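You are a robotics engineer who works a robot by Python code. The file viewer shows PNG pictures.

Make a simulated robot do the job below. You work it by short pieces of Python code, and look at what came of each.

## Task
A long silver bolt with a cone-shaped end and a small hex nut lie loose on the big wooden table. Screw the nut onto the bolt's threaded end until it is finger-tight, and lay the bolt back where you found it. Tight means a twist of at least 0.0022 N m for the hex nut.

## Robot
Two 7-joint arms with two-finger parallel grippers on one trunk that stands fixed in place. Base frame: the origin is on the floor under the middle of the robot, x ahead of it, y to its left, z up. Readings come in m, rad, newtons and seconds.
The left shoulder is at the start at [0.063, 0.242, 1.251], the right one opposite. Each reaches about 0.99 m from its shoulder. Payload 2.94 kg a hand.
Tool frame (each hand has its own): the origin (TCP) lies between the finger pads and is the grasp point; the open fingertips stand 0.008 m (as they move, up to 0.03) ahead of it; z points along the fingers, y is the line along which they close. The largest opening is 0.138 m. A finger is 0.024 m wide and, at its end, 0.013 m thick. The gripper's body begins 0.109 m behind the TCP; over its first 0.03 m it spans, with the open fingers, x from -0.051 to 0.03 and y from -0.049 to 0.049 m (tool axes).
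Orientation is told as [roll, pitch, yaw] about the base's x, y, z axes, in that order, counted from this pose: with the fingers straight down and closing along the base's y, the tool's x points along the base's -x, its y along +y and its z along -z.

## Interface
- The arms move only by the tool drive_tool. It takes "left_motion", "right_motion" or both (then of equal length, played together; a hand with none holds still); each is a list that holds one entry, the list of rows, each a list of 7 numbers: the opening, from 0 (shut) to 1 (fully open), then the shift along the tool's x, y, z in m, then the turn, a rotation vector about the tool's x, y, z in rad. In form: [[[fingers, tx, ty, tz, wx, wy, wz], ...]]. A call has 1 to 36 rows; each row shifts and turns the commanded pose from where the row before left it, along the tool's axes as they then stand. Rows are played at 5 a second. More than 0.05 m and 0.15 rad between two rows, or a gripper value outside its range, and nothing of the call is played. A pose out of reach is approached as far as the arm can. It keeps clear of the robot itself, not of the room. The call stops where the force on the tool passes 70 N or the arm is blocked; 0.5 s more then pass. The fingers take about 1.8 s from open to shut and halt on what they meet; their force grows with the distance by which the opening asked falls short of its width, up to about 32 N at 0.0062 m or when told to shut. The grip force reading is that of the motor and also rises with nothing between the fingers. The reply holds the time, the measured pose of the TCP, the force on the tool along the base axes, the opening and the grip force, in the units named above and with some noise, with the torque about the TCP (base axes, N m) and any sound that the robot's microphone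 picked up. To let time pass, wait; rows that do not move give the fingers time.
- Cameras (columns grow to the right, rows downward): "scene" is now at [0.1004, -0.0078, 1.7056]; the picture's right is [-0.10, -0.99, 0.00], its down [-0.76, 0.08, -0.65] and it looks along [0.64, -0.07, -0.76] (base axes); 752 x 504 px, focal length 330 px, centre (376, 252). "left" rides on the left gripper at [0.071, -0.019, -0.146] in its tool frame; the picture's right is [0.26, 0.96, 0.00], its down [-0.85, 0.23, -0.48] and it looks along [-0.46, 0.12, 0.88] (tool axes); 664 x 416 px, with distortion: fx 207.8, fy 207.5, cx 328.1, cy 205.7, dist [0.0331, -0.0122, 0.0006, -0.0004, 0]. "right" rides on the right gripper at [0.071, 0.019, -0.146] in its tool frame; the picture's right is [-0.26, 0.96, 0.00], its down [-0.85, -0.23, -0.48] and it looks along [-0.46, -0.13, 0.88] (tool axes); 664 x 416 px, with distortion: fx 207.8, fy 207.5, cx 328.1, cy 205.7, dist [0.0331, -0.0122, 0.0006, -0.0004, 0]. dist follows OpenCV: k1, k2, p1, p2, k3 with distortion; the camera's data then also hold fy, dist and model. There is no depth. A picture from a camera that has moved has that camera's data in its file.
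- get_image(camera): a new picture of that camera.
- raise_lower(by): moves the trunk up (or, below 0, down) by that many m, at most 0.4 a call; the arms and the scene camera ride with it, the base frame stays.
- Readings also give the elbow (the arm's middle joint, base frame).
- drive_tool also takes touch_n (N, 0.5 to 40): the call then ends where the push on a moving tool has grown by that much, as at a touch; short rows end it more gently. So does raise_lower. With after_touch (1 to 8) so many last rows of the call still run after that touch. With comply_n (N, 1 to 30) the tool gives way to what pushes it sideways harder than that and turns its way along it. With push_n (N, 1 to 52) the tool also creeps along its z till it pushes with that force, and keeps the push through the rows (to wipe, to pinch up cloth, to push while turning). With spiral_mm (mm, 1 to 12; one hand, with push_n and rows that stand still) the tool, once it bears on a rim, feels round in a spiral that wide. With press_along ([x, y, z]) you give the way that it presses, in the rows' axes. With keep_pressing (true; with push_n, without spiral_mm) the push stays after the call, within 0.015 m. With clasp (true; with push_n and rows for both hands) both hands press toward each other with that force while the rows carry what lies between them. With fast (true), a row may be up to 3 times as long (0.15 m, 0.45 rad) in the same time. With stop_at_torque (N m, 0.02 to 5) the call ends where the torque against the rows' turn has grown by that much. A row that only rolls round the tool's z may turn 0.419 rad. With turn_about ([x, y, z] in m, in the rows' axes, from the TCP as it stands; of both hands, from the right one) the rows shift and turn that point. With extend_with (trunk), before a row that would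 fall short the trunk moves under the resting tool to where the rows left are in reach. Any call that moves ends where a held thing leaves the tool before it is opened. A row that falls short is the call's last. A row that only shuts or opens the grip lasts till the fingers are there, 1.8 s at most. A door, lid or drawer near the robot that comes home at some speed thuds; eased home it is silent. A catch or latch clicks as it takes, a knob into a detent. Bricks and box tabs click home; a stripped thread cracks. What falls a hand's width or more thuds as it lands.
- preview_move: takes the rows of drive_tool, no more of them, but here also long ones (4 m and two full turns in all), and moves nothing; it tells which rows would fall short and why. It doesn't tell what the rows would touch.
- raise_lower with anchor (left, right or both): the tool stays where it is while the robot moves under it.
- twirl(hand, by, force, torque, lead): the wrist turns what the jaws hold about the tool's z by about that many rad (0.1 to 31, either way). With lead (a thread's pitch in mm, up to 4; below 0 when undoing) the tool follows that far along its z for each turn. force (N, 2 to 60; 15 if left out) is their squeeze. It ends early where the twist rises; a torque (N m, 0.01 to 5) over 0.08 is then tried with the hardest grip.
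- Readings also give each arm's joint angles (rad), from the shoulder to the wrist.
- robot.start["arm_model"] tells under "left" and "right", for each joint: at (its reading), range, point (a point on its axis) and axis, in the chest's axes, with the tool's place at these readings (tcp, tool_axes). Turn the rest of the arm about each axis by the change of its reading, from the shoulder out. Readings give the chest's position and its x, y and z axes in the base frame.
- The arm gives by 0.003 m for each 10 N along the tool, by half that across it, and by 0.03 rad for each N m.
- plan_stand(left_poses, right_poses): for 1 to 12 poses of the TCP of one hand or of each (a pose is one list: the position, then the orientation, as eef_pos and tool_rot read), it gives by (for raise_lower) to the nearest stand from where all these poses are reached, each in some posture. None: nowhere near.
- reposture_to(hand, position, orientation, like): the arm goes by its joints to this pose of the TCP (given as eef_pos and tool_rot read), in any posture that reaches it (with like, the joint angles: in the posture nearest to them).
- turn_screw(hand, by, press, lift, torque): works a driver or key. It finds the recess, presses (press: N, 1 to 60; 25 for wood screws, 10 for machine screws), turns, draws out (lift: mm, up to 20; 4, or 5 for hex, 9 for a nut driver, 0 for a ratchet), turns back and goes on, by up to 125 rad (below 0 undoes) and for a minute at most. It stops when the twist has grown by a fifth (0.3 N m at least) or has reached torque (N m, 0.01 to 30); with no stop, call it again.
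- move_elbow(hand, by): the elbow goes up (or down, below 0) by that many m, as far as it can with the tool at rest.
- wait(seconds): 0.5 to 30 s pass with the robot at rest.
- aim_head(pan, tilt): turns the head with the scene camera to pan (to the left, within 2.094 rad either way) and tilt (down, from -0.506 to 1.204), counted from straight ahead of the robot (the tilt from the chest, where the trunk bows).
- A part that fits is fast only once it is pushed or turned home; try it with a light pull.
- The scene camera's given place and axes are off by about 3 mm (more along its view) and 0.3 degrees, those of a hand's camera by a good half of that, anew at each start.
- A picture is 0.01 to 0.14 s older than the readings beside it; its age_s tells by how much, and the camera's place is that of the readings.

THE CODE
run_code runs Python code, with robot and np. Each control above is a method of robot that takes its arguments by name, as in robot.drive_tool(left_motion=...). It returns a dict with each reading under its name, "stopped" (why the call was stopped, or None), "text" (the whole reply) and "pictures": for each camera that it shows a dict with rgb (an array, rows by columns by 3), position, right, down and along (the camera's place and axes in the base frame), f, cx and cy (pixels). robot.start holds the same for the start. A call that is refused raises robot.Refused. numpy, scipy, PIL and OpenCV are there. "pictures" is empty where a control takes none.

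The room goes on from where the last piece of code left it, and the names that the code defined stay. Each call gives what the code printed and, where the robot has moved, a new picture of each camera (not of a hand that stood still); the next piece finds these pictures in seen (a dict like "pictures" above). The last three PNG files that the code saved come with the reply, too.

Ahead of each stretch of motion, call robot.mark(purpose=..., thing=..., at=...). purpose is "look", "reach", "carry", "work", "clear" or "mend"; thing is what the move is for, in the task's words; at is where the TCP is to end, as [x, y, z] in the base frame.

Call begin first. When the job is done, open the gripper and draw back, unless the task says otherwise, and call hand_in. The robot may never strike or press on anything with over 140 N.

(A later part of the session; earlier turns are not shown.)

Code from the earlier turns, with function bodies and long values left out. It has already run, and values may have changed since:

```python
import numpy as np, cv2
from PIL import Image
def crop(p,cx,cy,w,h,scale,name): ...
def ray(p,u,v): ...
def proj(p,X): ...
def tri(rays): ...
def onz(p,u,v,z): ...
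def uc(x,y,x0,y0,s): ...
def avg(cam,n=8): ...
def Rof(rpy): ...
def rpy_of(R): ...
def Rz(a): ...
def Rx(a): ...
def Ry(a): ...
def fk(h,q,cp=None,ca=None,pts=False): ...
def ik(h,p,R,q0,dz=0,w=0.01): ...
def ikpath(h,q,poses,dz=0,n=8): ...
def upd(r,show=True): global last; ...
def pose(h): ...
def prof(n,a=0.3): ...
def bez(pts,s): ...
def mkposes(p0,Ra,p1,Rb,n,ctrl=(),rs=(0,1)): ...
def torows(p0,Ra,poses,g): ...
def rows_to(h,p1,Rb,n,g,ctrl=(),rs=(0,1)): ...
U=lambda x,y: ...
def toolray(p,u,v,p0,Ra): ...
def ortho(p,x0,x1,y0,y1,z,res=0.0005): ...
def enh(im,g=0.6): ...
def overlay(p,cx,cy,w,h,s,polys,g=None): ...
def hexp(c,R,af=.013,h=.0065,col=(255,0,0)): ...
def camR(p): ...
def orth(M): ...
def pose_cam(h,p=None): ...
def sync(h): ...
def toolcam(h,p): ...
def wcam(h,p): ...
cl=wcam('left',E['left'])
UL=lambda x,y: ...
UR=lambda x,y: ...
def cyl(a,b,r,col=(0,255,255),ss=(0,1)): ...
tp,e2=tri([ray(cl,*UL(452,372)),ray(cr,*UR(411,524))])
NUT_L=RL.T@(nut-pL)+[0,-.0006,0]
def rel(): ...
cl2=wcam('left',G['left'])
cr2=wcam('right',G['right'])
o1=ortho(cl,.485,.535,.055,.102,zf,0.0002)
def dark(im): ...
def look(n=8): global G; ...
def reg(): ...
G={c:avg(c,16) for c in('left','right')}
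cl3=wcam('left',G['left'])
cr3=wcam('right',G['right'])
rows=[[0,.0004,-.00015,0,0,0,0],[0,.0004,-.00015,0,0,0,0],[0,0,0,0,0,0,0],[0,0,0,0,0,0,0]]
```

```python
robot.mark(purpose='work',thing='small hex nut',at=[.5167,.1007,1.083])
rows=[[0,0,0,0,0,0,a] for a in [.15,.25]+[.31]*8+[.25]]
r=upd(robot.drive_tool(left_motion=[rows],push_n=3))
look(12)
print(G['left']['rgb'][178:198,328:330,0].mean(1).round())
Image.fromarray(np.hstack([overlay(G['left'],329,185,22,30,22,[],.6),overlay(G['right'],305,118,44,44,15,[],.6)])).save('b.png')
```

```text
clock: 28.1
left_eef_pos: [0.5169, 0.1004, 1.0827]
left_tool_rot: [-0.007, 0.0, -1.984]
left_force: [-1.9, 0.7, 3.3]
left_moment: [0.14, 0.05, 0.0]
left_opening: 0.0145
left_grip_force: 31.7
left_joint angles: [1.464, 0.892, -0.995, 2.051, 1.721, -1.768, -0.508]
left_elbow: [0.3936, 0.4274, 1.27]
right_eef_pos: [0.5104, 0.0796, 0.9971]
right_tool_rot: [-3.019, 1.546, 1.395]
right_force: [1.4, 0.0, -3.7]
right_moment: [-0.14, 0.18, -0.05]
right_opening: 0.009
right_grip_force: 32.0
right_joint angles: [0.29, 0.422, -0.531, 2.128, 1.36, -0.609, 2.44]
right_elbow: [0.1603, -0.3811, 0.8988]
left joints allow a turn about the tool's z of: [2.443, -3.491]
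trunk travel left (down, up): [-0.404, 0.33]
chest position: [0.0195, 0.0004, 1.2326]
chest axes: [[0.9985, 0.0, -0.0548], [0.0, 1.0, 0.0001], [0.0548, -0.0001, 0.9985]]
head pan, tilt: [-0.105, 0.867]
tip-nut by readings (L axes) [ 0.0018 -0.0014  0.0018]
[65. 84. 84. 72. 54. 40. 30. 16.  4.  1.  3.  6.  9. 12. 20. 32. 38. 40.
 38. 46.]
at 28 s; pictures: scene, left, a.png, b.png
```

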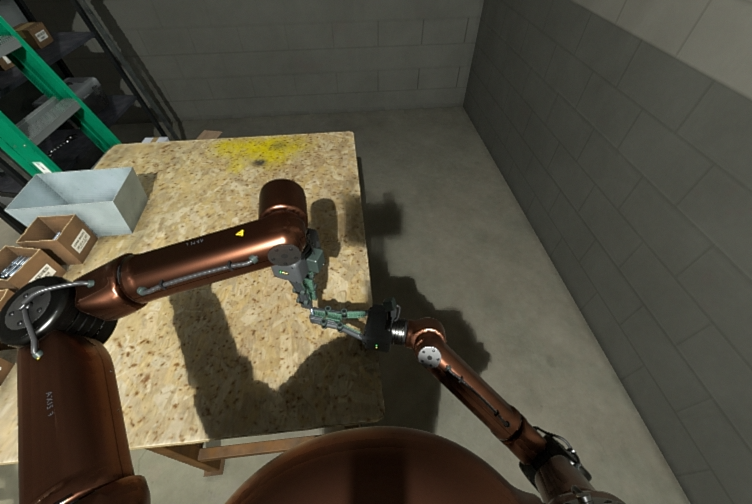

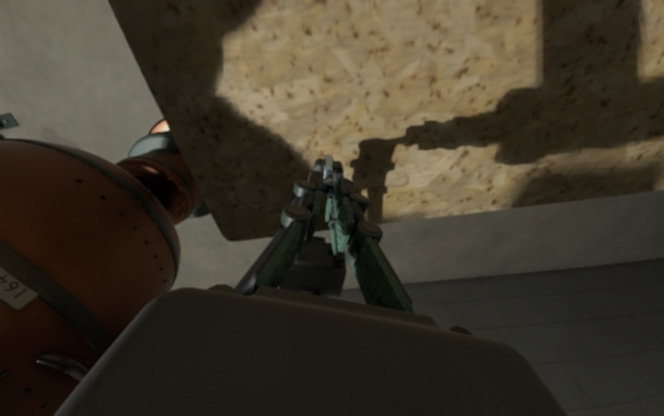

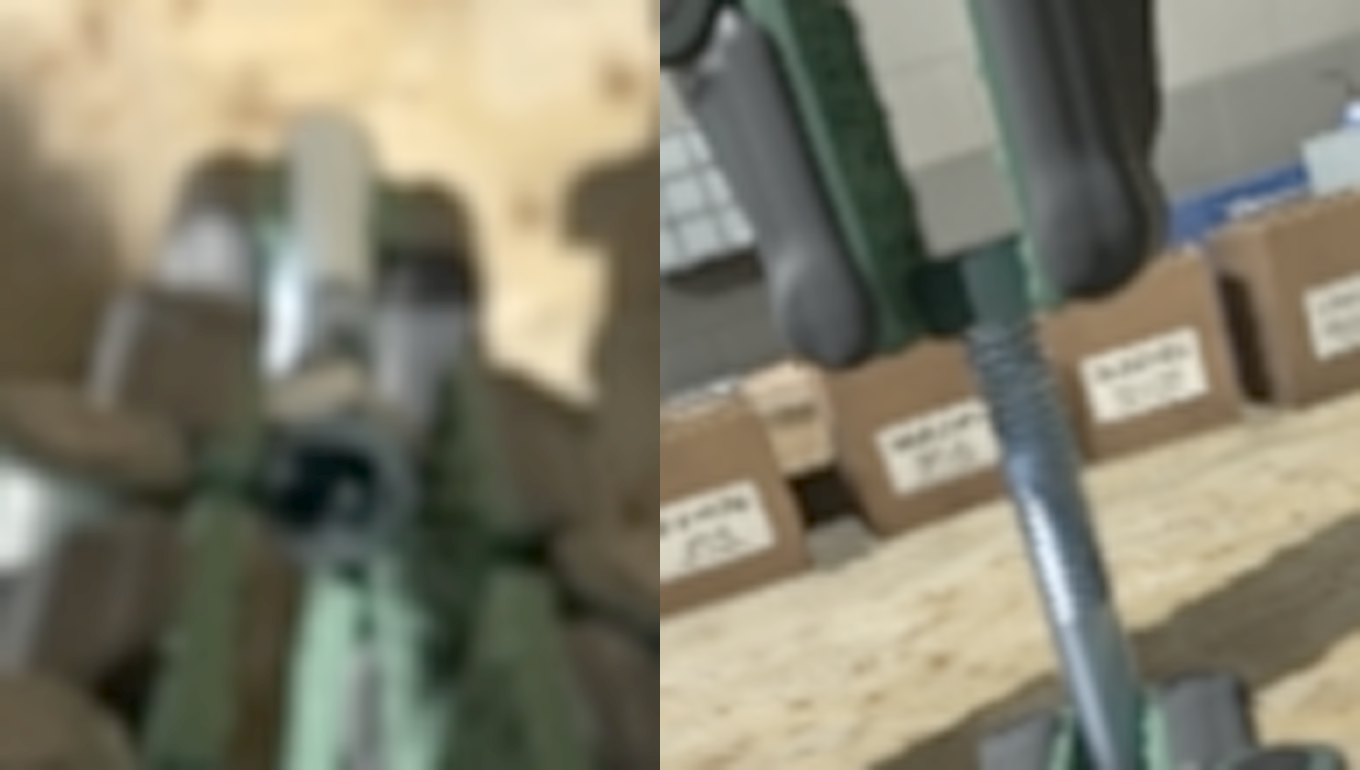

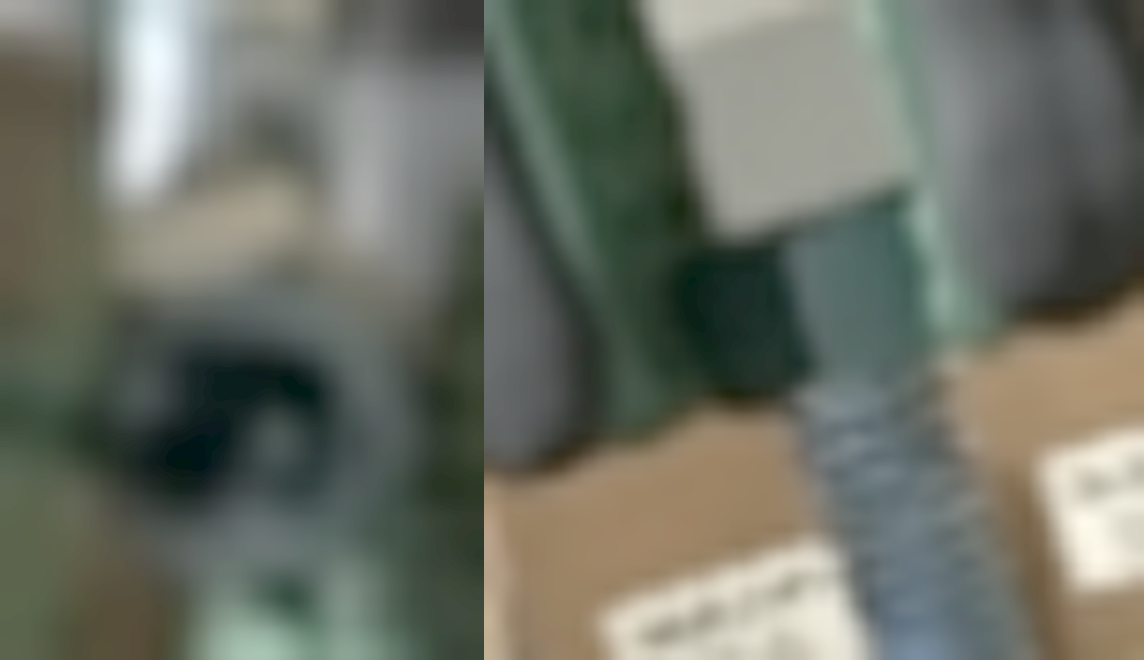

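```python
pL,RL=pose('left');d=RL.T@[-.0004,.0002,0]
rows=[[0,d[0],d[1],0,0,0,.14]]+[[0,0,0,0,0,0,a] for a in [.25]+[.33]*5+[.22]]
r=upd(robot.drive_tool(left_motion=[rows],push_n=3))
rel();g1=avg('right',8)
if r['stopped'] is None:
    r=upd(robot.drive_tool(left_motion=[[[0,0,0,-.0008,0,0,0]]*3+[[0,0,0,0,0,0,0]]*3]))
    rel();g2=avg('right',8)
    Image.fromarray(np.hstack([overlay(g_,310,125,70,70,10,[],.7) for g_ in(g1,g2)])).save('b.png')
```

```text
clock: 30.4
left_eef_pos: [0.5167, 0.1008, 1.0823]
left_tool_rot: [-0.001, -0.01, 2.036]
left_force: [-2.3, 1.4, 2.8]
left_moment: [0.1, 0.03, 0.0]
left_opening: 0.0145
left_grip_force: 31.3
left_joint angles: [1.389, 0.843, -0.897, 2.053, 1.676, -1.861, -2.756]
left_elbow: [0.3938, 0.4195, 1.2422]
right_eef_pos: [0.5103, 0.0796, 0.9972]
right_tool_rot: [-3.019, 1.542, 1.394]
right_force: [1.8, -0.8, -3.1]
right_moment: [0.0, 0.15, -0.04]
right_opening: 0.009
right_grip_force: 32.4
right_joint angles: [0.288, 0.422, -0.529, 2.128, 1.367, -0.607, 2.433]
right_elbow: [0.16, -0.3801, 0.9009]
left joints allow a turn about the tool's z of: [0.175, -5.76]
trunk travel left (down, up): [-0.404, 0.33]
chest position: [0.0195, 0.0006, 1.2326]
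chest axes: [[0.9985, 0.0, -0.0548], [0.0, 1.0, -0.0001], [0.0548, 0.0001, 0.9985]]
head pan, tilt: [-0.105, 0.867]
tip-nut by readings (L axes) [-0.0009 -0.0017  0.0012]
clock: 31.9
left_eef_pos: [0.5159, 0.1018, 1.0847]
left_tool_rot: [0.0, -0.006, 2.039]
left_force: [-0.1, 1.1, -1.7]
left_mean force: [-0.7, 0.64, -0.69]
left_moment: [0.12, -0.01, -0.03]
left_opening: 0.0145
left_grip_force: 31.9
left_joint angles: [1.459, 0.892, -0.981, 2.058, 1.716, -1.78, -2.761]
left_elbow: [0.3903, 0.4264, 1.2683]
right_eef_pos: [0.5093, 0.0796, 0.9976]
right_tool_rot: [-3.116, 1.539, 1.297]
right_force: [-0.1, -1.0, 1.3]
right_mean force: [0.94, -0.7, -0.58]
right_moment: [-0.06, 0.08, -0.01]
right_opening: 0.009
right_grip_force: 32.0
right_joint angles: [0.29, 0.422, -0.529, 2.131, 1.365, -0.609, 2.436]
right_elbow: [0.1599, -0.3813, 0.9021]
left joints allow a turn about the tool's z of: [0.175, -5.76]
trunk travel left (down, up): [-0.404, 0.33]
chest position: [0.0201, -0.0001, 1.232]
chest axes: [[0.9985, 0.0, -0.0553], [0.0, 1.0, -0.0001], [0.0553, 0.0001, 0.9985]]
head pan, tilt: [-0.105, 0.867]
tip-nut by readings (L axes) [-0.0002 -0.0009  0.0031]
at 32 s; pictures: scene, right, left, b.png
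```

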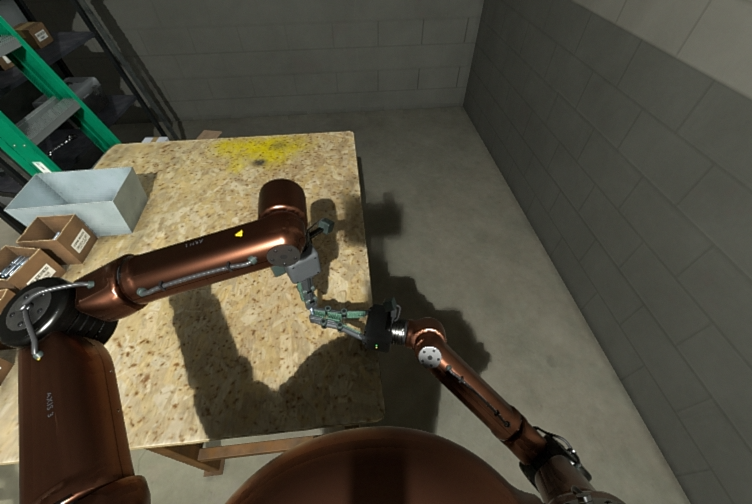

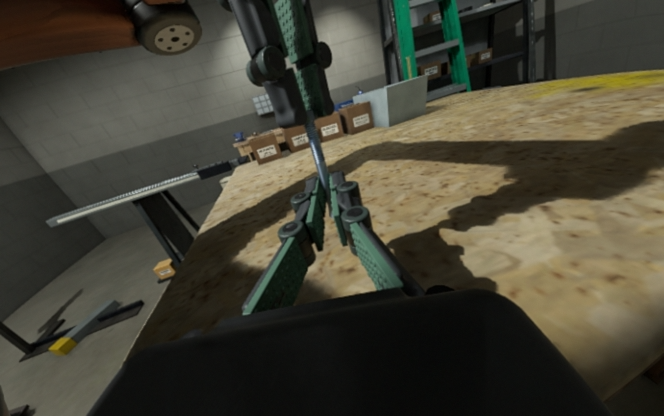

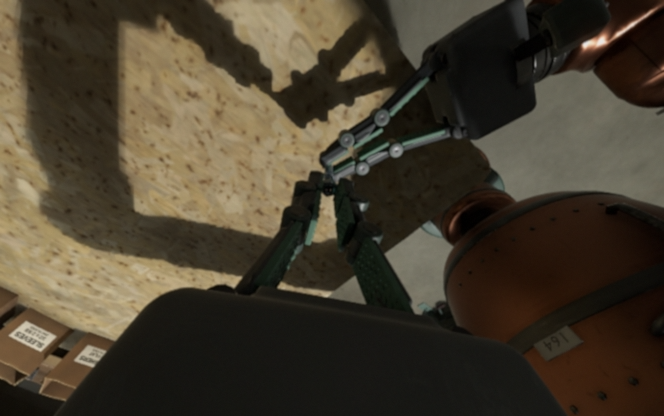

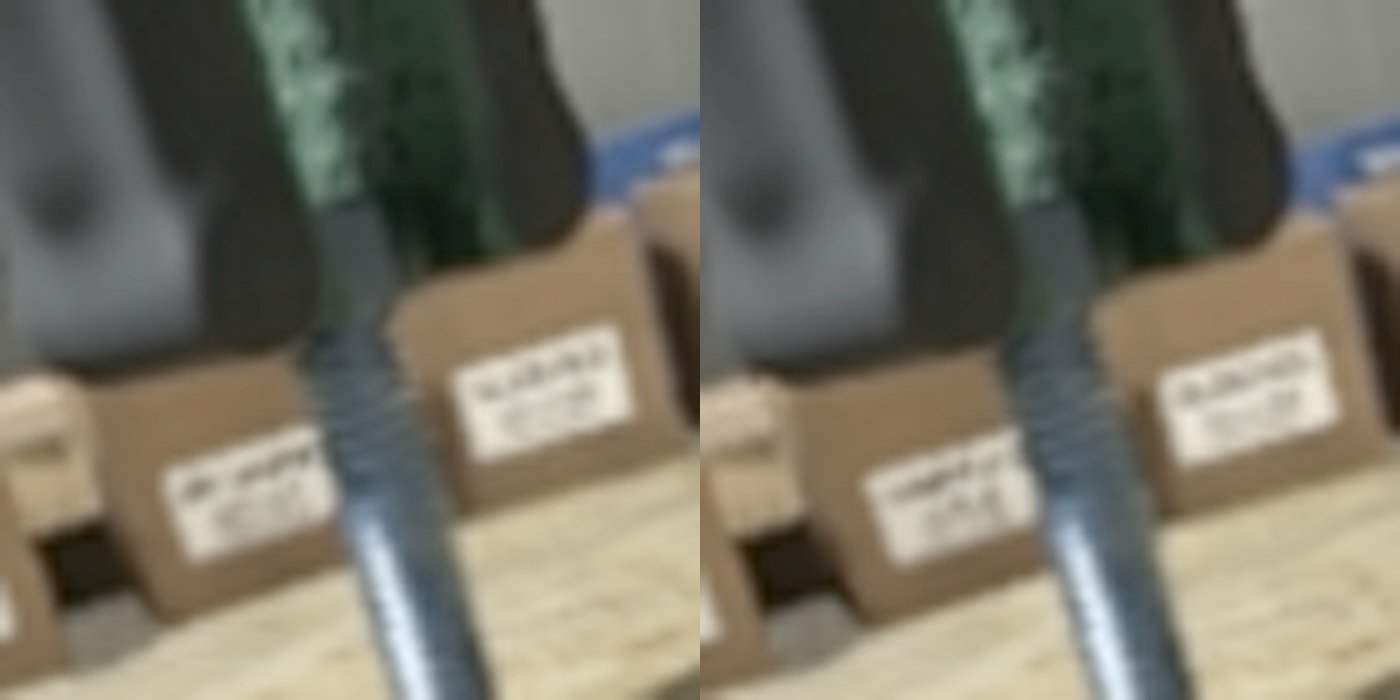

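```python
r=upd(robot.drive_tool(left_motion=[[[0,0,0,-.001,0,0,0]]*2+[[0,0,0,0,0,0,0]]*3]))
rel();g3=avg('right',8)
Image.fromarray(np.hstack([overlay(g_,310,125,70,70,10,[],.7) for g_ in(g2,g3)])).save('b.png')
```

```text
clock: 33.0
left_eef_pos: [0.5177, 0.1003, 1.0844]
left_tool_rot: [0.0, -0.006, 2.039]
left_force: [-0.8, -0.1, -4.4]
left_mean force: [-0.81, 0.1, -3.47]
left_moment: [0.09, -0.01, 0.0]
left_opening: 0.0145
left_grip_force: 32.4
left_joint angles: [1.459, 0.892, -0.979, 2.056, 1.717, -1.78, -2.763]
left_elbow: [0.3903, 0.4264, 1.2683]
right_eef_pos: [0.5101, 0.0794, 0.9985]
right_tool_rot: [-3.105, 1.541, 1.308]
right_force: [1.0, 0.5, 2.1]
right_mean force: [0.89, -0.14, 2.93]
right_moment: [-0.04, 0.09, -0.02]
right_opening: 0.009
right_grip_force: 32.2
right_joint angles: [0.291, 0.421, -0.529, 2.131, 1.363, -0.607, 2.438]
right_elbow: [0.1599, -0.3813, 0.9021]
left joints allow a turn about the tool's z of: [0.175, -5.76]
trunk travel left (down, up): [-0.404, 0.33]
chest position: [0.0201, -0.0002, 1.232]
chest axes: [[0.9985, 0.0, -0.0553], [0.0, 1.0, 0.0], [0.0553, 0.0, 0.9985]]
head pan, tilt: [-0.105, 0.867]
tip-nut by readings (L axes) [-0.0019 -0.0006  0.002 ]
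at 33 s; pictures: scene, b.png
```

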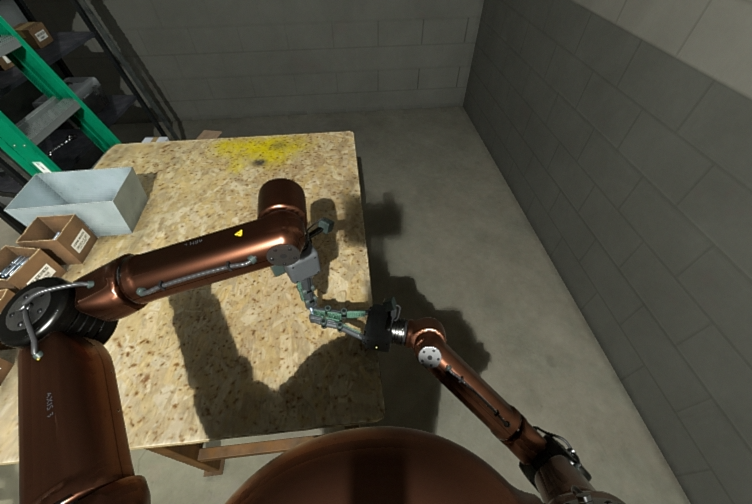

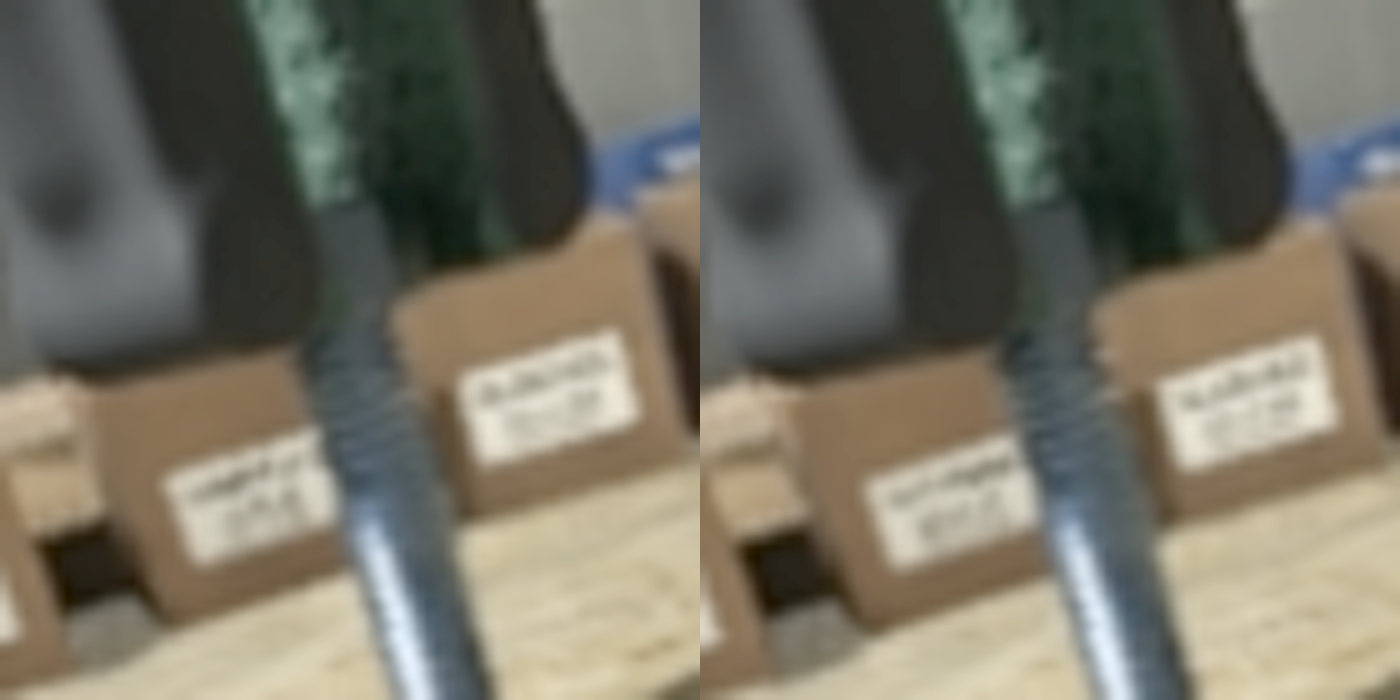

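```python
robot.mark(purpose='work',thing='small hex nut',at=[.5163,.1008,1.052])
pL,RL=pose('left');d=RL.T@[-.0002,.0001,0]
r=upd(robot.drive_tool(left_motion=[[[0,d[0],d[1],.0012,0,0,0]]*2]),False)
r=upd(robot.twirl(hand='left',by=12.5,force=15,torque=0.04,lead=1.25))
look()
```

```text
clock: 69.0
left_eef_pos: [0.5169, 0.1004, 1.0804]
left_tool_rot: [-0.01, 0.002, -1.033]
left_force: [-0.3, 0.7, 0.2]
left_mean force: [0.57, 0.11, 0.24]
left_moment: [-0.05, -0.04, 0.0]
left_opening: 0.0224
left_grip_force: 0.0
left_joint angles: [1.403, 0.864, -0.92, 2.053, 1.691, -1.824, 0.447]
left_elbow: [0.3897, 0.4264, 1.2453]
right_eef_pos: [0.5097, 0.0791, 0.9968]
right_tool_rot: [3.126, 1.542, 1.256]
right_force: [-0.3, -0.2, 0.2]
right_mean force: [-0.59, 0.07, -0.41]
right_moment: [0.01, -0.02, 0.0]
right_opening: 0.009
right_grip_force: 32.0
right_joint angles: [0.29, 0.422, -0.529, 2.129, 1.367, -0.607, 2.431]
right_elbow: [0.1599, -0.3813, 0.9021]
trunk travel left (down, up): [-0.403, 0.331]
chest position: [0.0201, -0.0002, 1.232]
chest axes: [[0.9985, 0.0, -0.0553], [0.0, 1.0, 0.0], [0.0553, 0.0, 0.9985]]
head pan, tilt: [-0.105, 0.867]
fingers rolled: 12.497
strokes: 6
tip-nut by readings (L axes) [ 0.0014 -0.0007 -0.0003]
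at 69 s; pictures: scene, right, left, a.png
```

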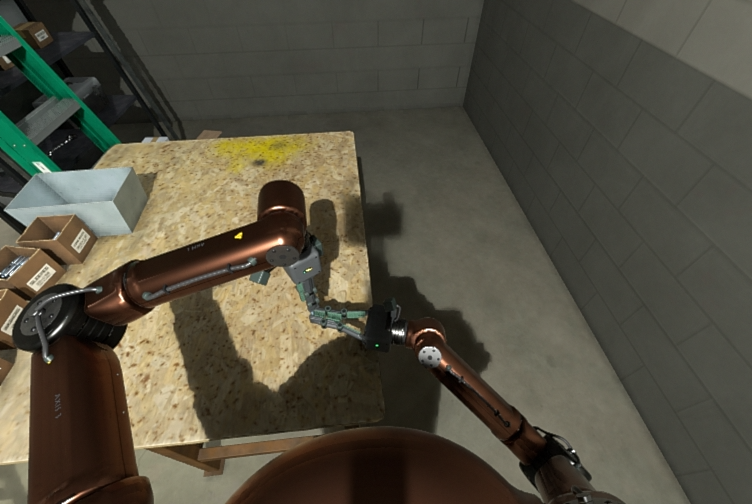

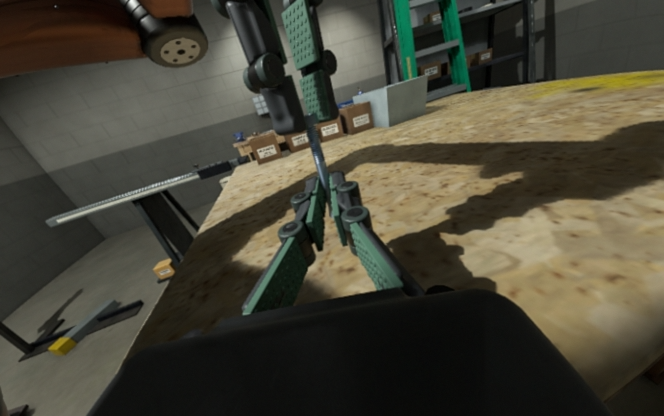

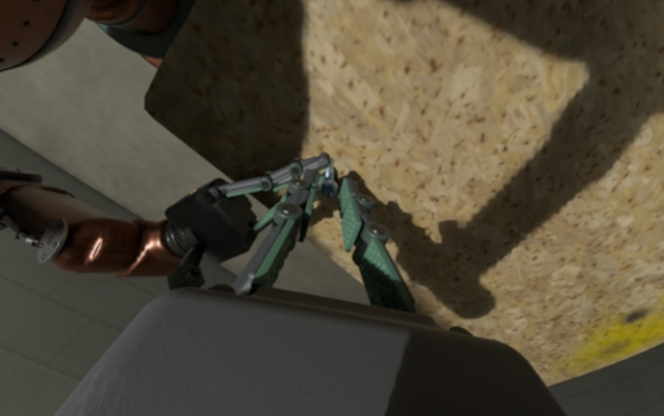

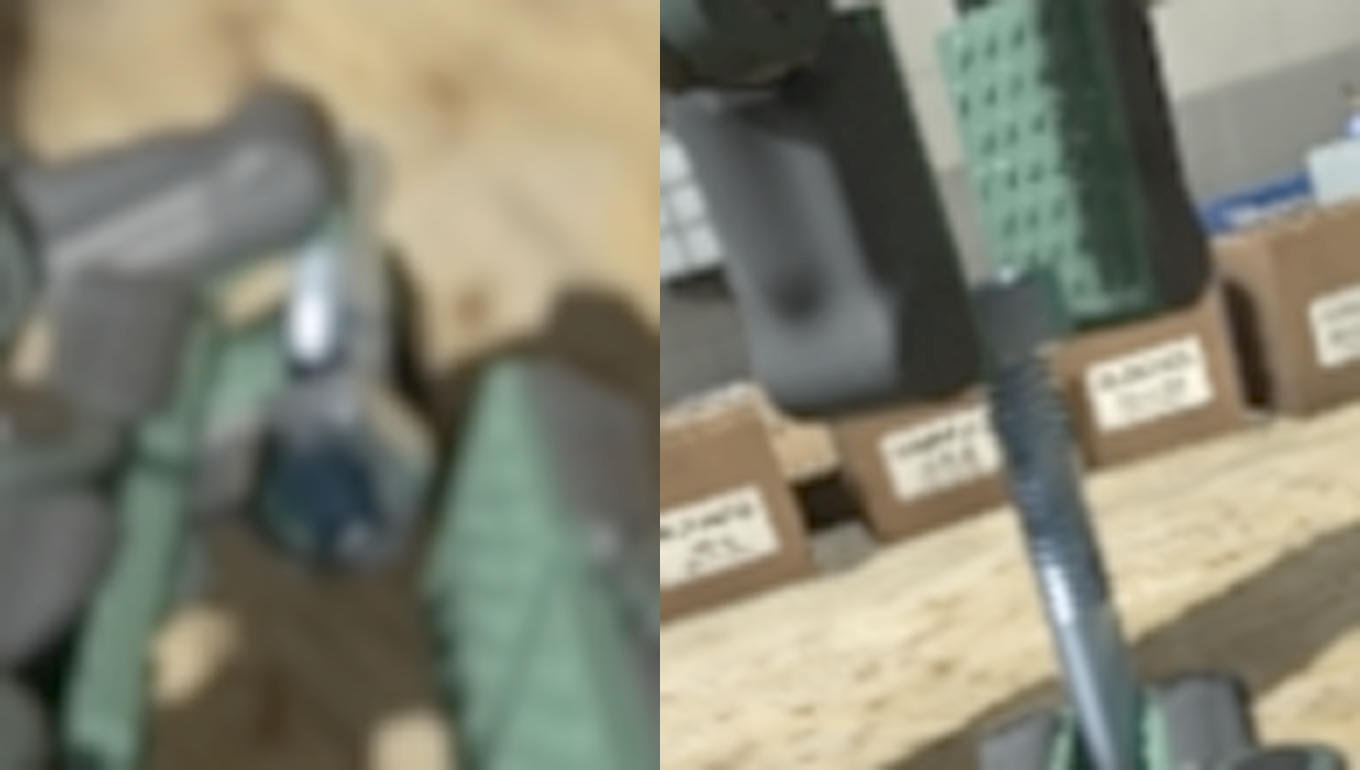

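```python
def look2(n=8):
    global G
    G={c:avg(c,n) for c in('left','right')}
    rel()
    tc=toolcam('right',G['right'])
    # side view in the plane of the bolt, 0.1 mm a pixel
    xs=np.arange(.075,.005,-.0001);ys=np.arange(-.032,.032,.0001)
    X=np.stack(list(np.meshgrid(xs,ys,indexing='ij'))+[np.full((len(xs),len(ys)),.0245)],-1)
    uv=proj(tc,X.reshape(-1,3)).reshape(len(xs),len(ys),2).astype(np.float32)
    im=np.ascontiguousarray(enh(cv2.remap(tc['rgb'],uv[...,0],uv[...,1],cv2.INTER_CUBIC),.7))[:700]
    for k in range(10,75,5):
        y=(75-k)*10;cv2.line(im,(0,y),(25,y),(255,255,0),1);cv2.line(im,(615,y),(640,y),(255,255,0),1);cv2.putText(im,str(k),(28,y+5),0,.5,(255,255,0),1)
    Image.fromarray(np.hstack([overlay(G['left'],329,180,60,70,10,[],.7),im])).save('a.png')
r=upd(robot.twirl(hand='left',by=31,force=15,torque=0.04,lead=1.25))
look2()
```

```text
clock: 131.4
left_eef_pos: [0.516, 0.1001, 1.0727]
left_tool_rot: [0.011, 0.001, 2.278]
left_force: [0.5, 0.3, -0.2]
left_mean force: [-0.32, 0.18, -0.47]
left_moment: [0.01, 0.0, -0.03]
left_opening: 0.0224
left_grip_force: 0.1
left_joint angles: [1.321, 0.815, -0.834, 2.059, 1.637, -1.899, -2.519]
left_elbow: [0.394, 0.4184, 1.2136]
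right_eef_pos: [0.5094, 0.0793, 0.9966]
right_tool_rot: [-3.137, 1.54, 1.281]
right_force: [1.0, 0.0, -0.2]
right_mean force: [-0.17, -0.64, 0.46]
right_moment: [-0.03, 0.01, -0.01]
right_opening: 0.009
right_grip_force: 31.8
right_joint angles: [0.29, 0.422, -0.529, 2.129, 1.367, -0.609, 2.433]
right_elbow: [0.1631, -0.3812, 0.8988]
trunk travel left (down, up): [-0.402, 0.332]
chest position: [0.0202, -0.0001, 1.2316]
chest axes: [[0.9985, 0.0, -0.0555], [0.0, 1.0, -0.0001], [0.0555, 0.0001, 0.9985]]
head pan, tilt: [-0.105, 0.867]
fingers rolled: 28.1
strokes: 10
tip-nut by readings (L axes) [-0.0016 -0.002  -0.0079]
at 131 s; pictures: scene, left, a.png
```

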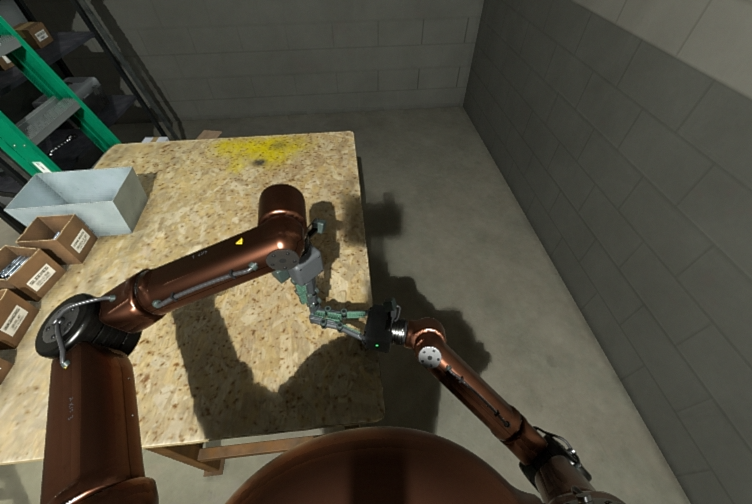

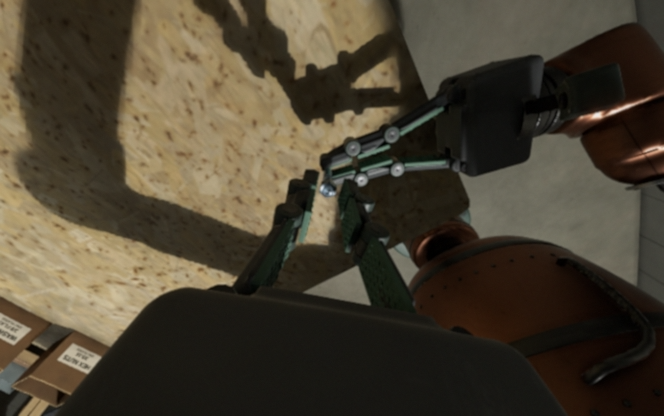

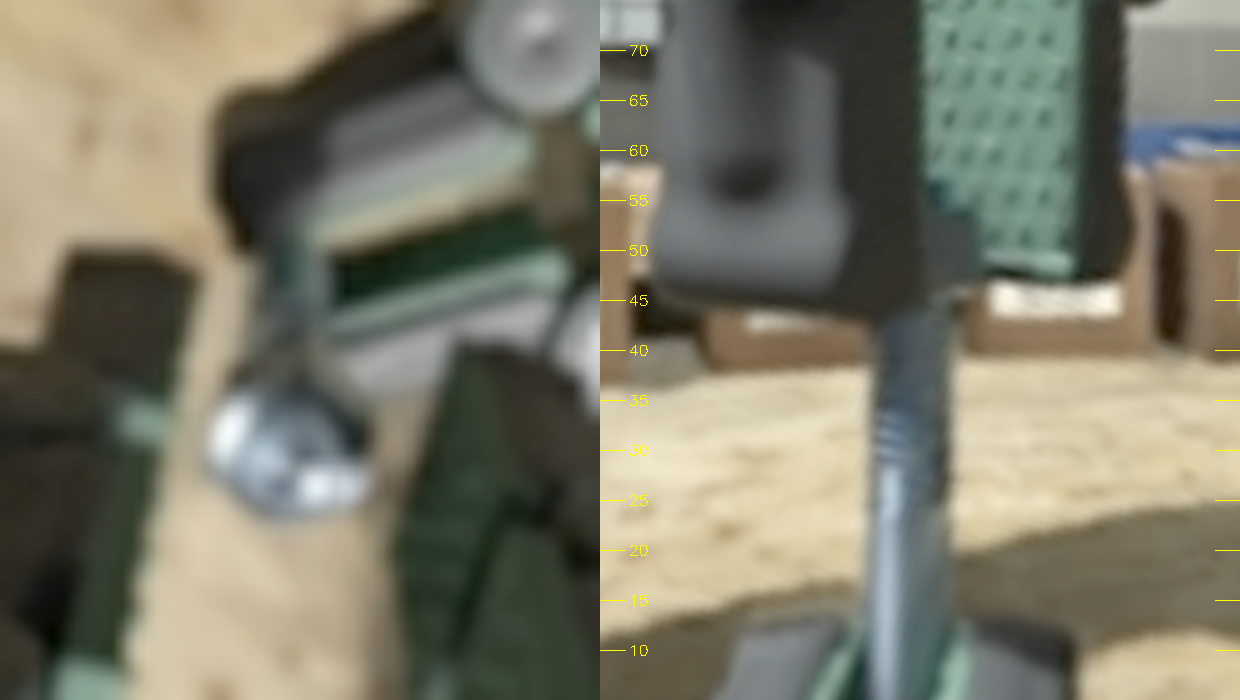

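```python
r=upd(robot.twirl(hand='left',by=31,force=15,torque=0.04,lead=1.25))
print(r['stopped'])
look2()
```

```text
clock: 191.1
left_eef_pos: [0.5174, 0.1011, 1.0676]
left_tool_rot: [0.013, -0.005, 2.278]
left_force: [-0.9, -0.1, -0.5]
left_mean force: [-0.19, 0.36, 0.31]
left_moment: [-0.02, -0.02, 0.02]
left_opening: 0.0224
left_grip_force: 0.0
left_joint angles: [1.318, 0.813, -0.845, 2.056, 1.632, -1.895, -2.522]
left_elbow: [0.3922, 0.4217, 1.2131]
right_eef_pos: [0.5097, 0.0795, 0.9968]
right_tool_rot: [3.138, 1.541, 1.273]
right_force: [0.3, -0.8, -0.3]
right_mean force: [0.21, -0.04, -0.68]
right_moment: [0.02, 0.02, -0.03]
right_opening: 0.009
right_grip_force: 31.6
right_joint angles: [0.29, 0.421, -0.529, 2.129, 1.367, -0.607, 2.431]
right_elbow: [0.1631, -0.3812, 0.8988]
trunk travel left (down, up): [-0.402, 0.332]
chest position: [0.0202, -0.0001, 1.2317]
chest axes: [[0.9985, 0.0, -0.0555], [0.0, 1.0, -0.0001], [0.0555, 0.0001, 0.9985]]
head pan, tilt: [-0.105, 0.867]
fingers rolled: 25.133
strokes: 9
None
tip-nut by readings (L axes) [-0.0017 -0.0006 -0.0131]
at 191 s; pictures: scene, left, a.png
```

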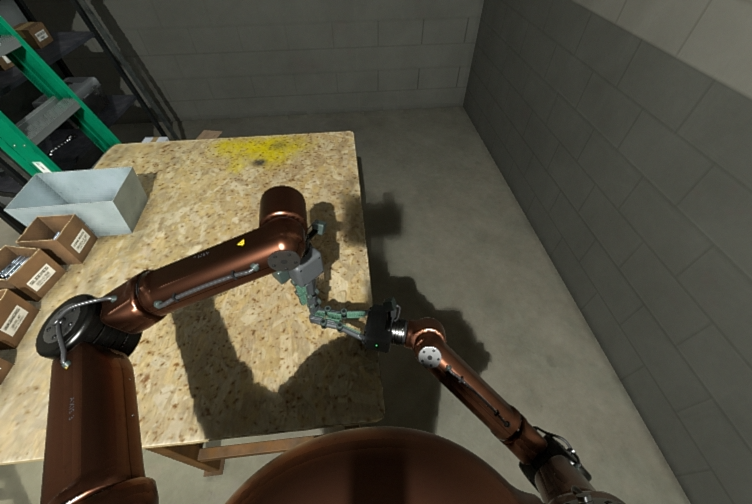

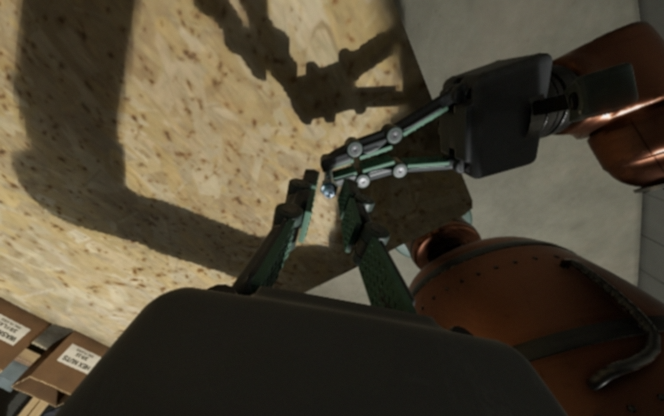

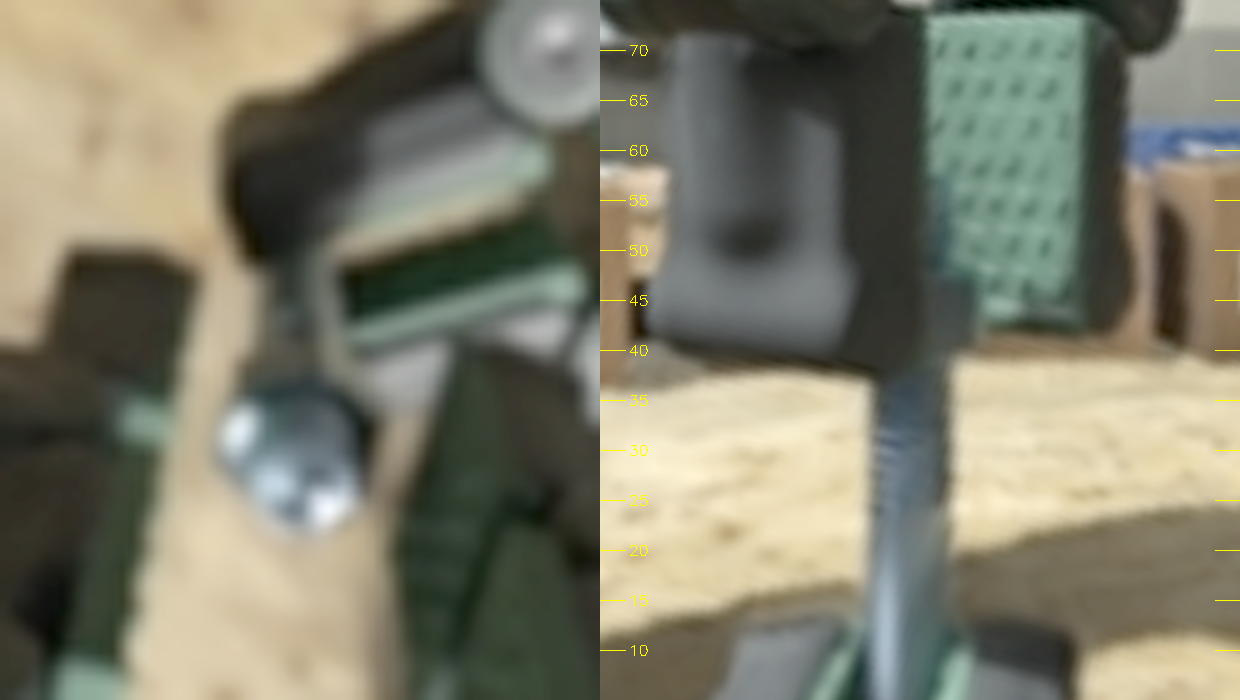

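```python
r=upd(robot.twirl(hand='left',by=31,force=15,torque=0.04,lead=1.5))
print(r['stopped'])
look2()
```

```text
clock: 250.4
left_eef_pos: [0.5155, 0.1023, 1.0588]
left_tool_rot: [0.007, -0.017, 2.277]
left_force: [-0.1, -0.5, 0.2]
left_mean force: [0.03, 0.07, -0.08]
left_moment: [0.01, -0.02, 0.03]
left_opening: 0.0224
left_grip_force: 0.1
left_joint angles: [1.311, 0.808, -0.86, 2.056, 1.616, -1.892, -2.522]
left_elbow: [0.393, 0.418, 1.2071]
right_eef_pos: [0.5098, 0.0793, 0.9968]
right_tool_rot: [-3.14, 1.541, 1.276]
right_force: [-0.5, -0.6, -0.8]
right_mean force: [0.2, 0.38, -0.45]
right_moment: [-0.03, -0.01, 0.01]
right_opening: 0.009
right_grip_force: 32.2
right_joint angles: [0.29, 0.421, -0.529, 2.129, 1.367, -0.607, 2.431]
right_elbow: [0.1631, -0.3812, 0.8988]
trunk travel left (down, up): [-0.402, 0.332]
chest position: [0.0202, -0.0002, 1.2317]
chest axes: [[0.9985, 0.0, -0.0555], [0.0, 1.0, 0.0], [0.0555, 0.0, 0.9985]]
head pan, tilt: [-0.105, 0.867]
fingers rolled: 25.133
strokes: 9
None
tip-nut by readings (L axes) [ 0.0007 -0.0011 -0.0219]
at 250 s; pictures: scene, left, a.png
```

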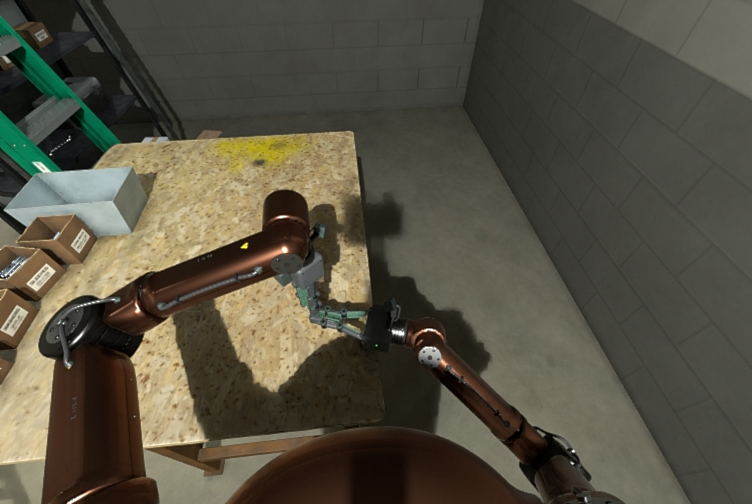

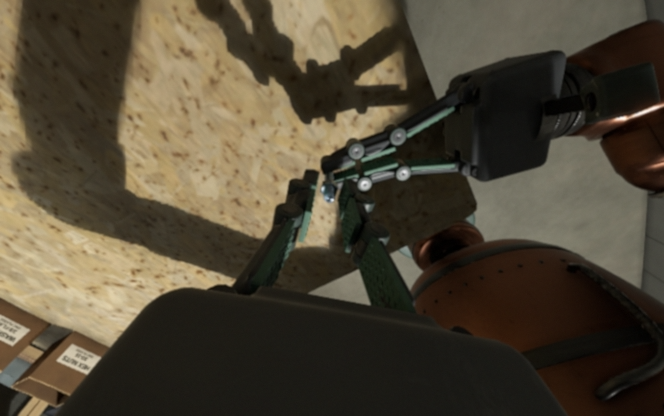

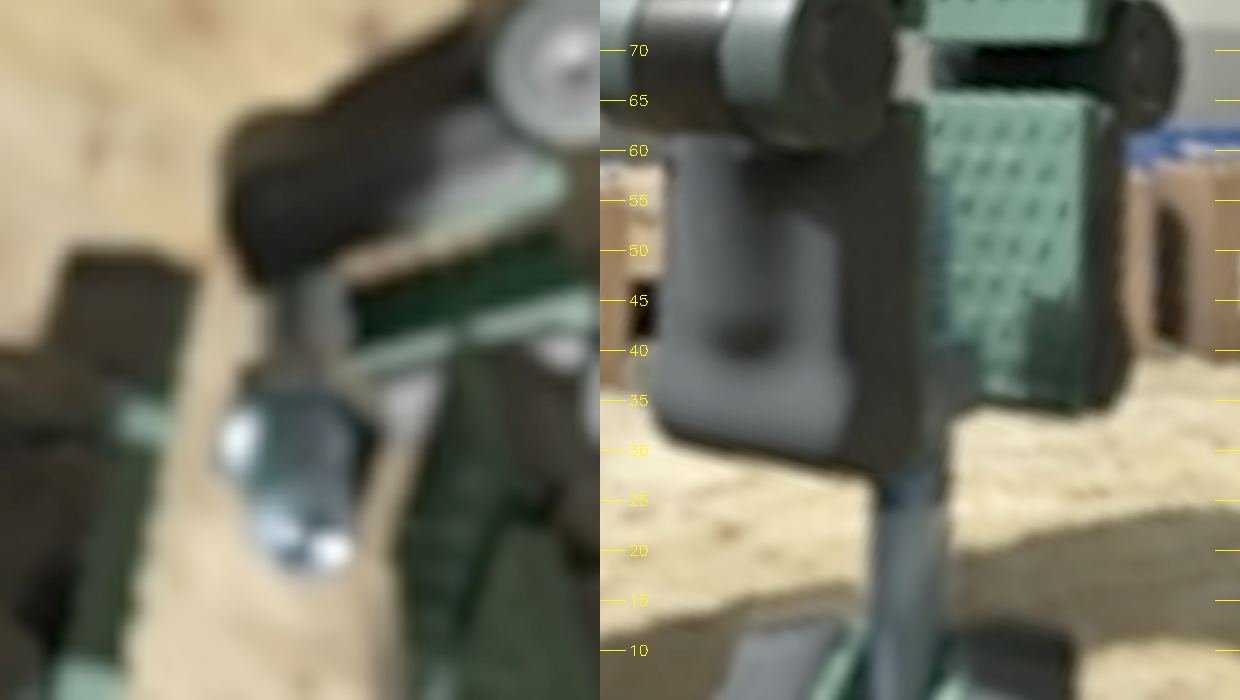

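```python
r=upd(robot.twirl(hand='left',by=31,force=15,torque=0.04,lead=1.3))
print(r['stopped'])
look2()
```

```text
clock: 309.9
left_eef_pos: [0.5165, 0.1011, 1.052]
left_tool_rot: [-0.006, -0.015, 2.28]
left_force: [0.0, -0.7, -0.3]
left_mean force: [0.66, 0.23, -0.14]
left_moment: [-0.01, -0.01, 0.02]
left_opening: 0.0224
left_grip_force: 0.1
left_joint angles: [1.318, 0.817, -0.894, 2.065, 1.604, -1.869, -2.519]
left_elbow: [0.3916, 0.4223, 1.2128]
right_eef_pos: [0.5098, 0.0793, 0.9967]
right_tool_rot: [3.135, 1.542, 1.263]
right_force: [0.9, -0.9, -1.9]
right_mean force: [-0.23, -0.27, -0.11]
right_moment: [-0.01, 0.01, 0.03]
right_opening: 0.009
right_grip_force: 31.8
right_joint angles: [0.29, 0.421, -0.529, 2.129, 1.368, -0.607, 2.431]
right_elbow: [0.1609, -0.3802, 0.899]
trunk travel left (down, up): [-0.403, 0.331]
chest position: [0.0201, -0.0002, 1.2319]
chest axes: [[0.9985, 0.0, -0.0554], [0.0, 1.0, 0.0], [0.0554, 0.0, 0.9985]]
head pan, tilt: [-0.105, 0.867]
fingers rolled: 25.133
strokes: 9
None
tip-nut by readings (L axes) [-0.0009 -0.0013 -0.0286]
at 310 s; pictures: scene, left, a.png
```

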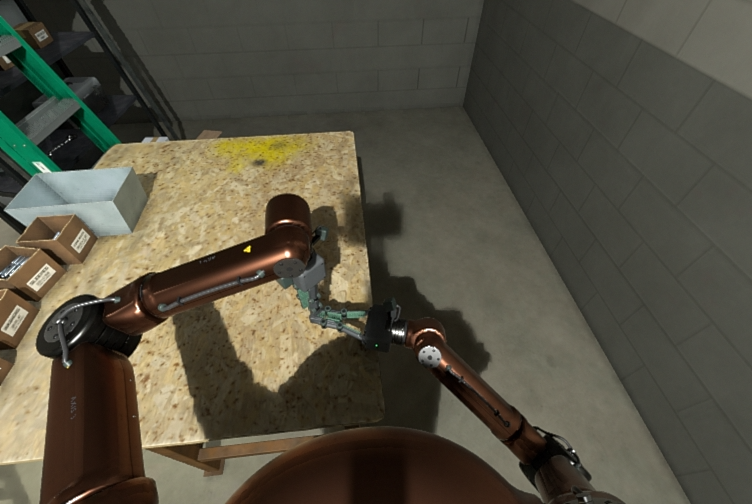

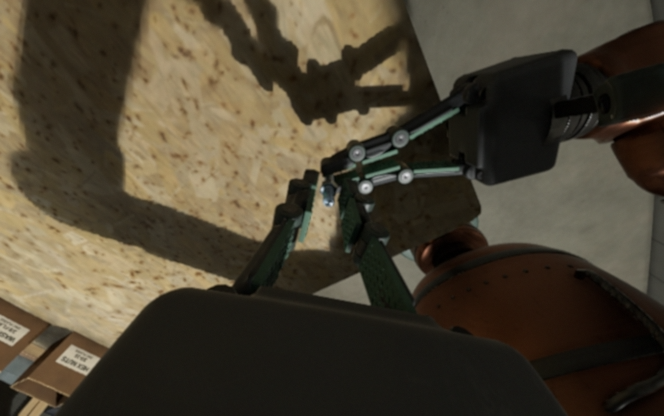

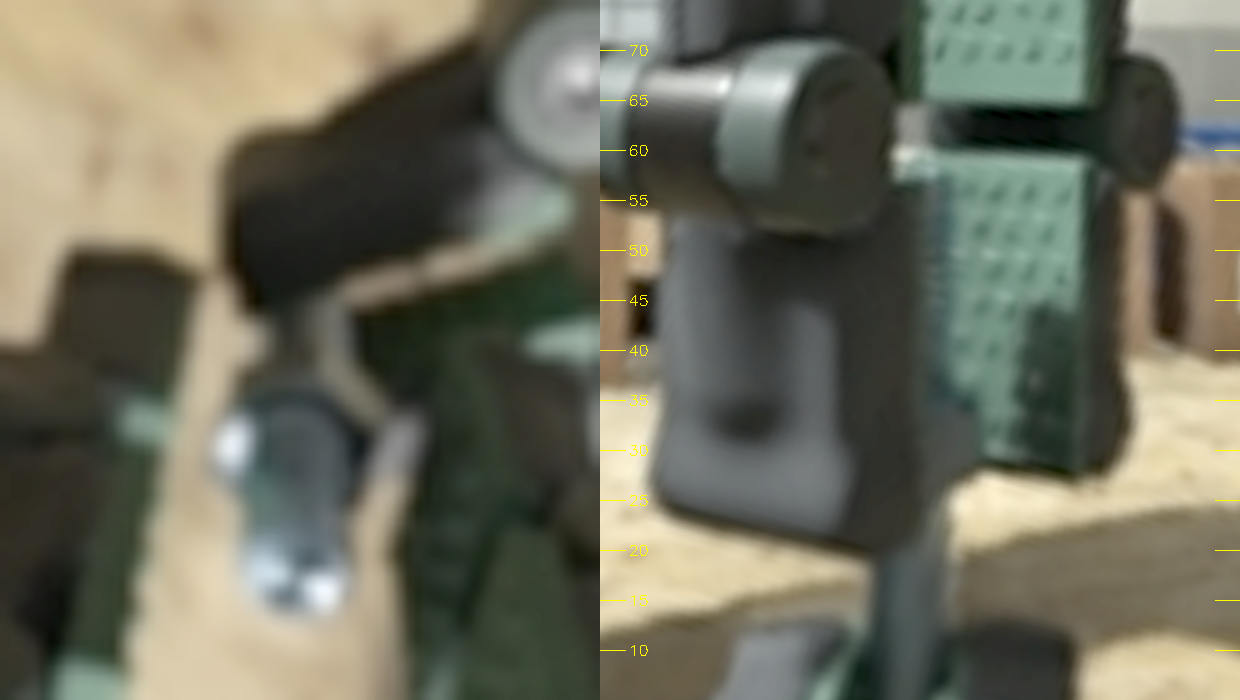

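```python
robot.mark(purpose='work',thing='small hex nut',at=[.5163,.1008,1.048])
r=upd(robot.twirl(hand='left',by=22,force=15,torque=0.04,lead=1.3))
print(r['stopped'])
look2()
```

```text
clock: 338.9
left_eef_pos: [0.5175, 0.0996, 1.0491]
left_tool_rot: [-0.025, -0.012, -2.965]
left_force: [0.4, 0.8, 0.5]
left_mean force: [-0.14, 0.0, 0.53]
left_moment: [0.02, 0.02, 0.01]
left_opening: 0.0224
left_grip_force: 0.1
left_joint angles: [1.309, 0.801, -0.888, 2.056, 1.597, -1.885, -1.478]
left_elbow: [0.3937, 0.4162, 1.2101]
right_eef_pos: [0.5098, 0.0793, 0.997]
right_tool_rot: [3.125, 1.54, 1.258]
right_force: [0.9, -0.5, -0.6]
right_mean force: [0.34, 0.26, -0.78]
right_moment: [0.02, -0.01, 0.04]
right_opening: 0.009
right_grip_force: 31.8
right_joint angles: [0.29, 0.421, -0.529, 2.129, 1.368, -0.607, 2.431]
right_elbow: [0.1609, -0.3802, 0.899]
trunk travel left (down, up): [-0.403, 0.331]
chest position: [0.0201, -0.0002, 1.2319]
chest axes: [[0.9985, 0.0, -0.0553], [0.0, 1.0, 0.0], [0.0553, 0.0, 0.9985]]
head pan, tilt: [-0.105, 0.867]
fingers rolled: 8.762
strokes: 5
stopped: the twist at the wrist rose to the torque asked for
the twist at the wrist rose to the torque asked for
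tip-nut by readings (L axes) [-0.0011 -0.0035 -0.0318]
at 339 s; pictures: scene, left, a.png
```

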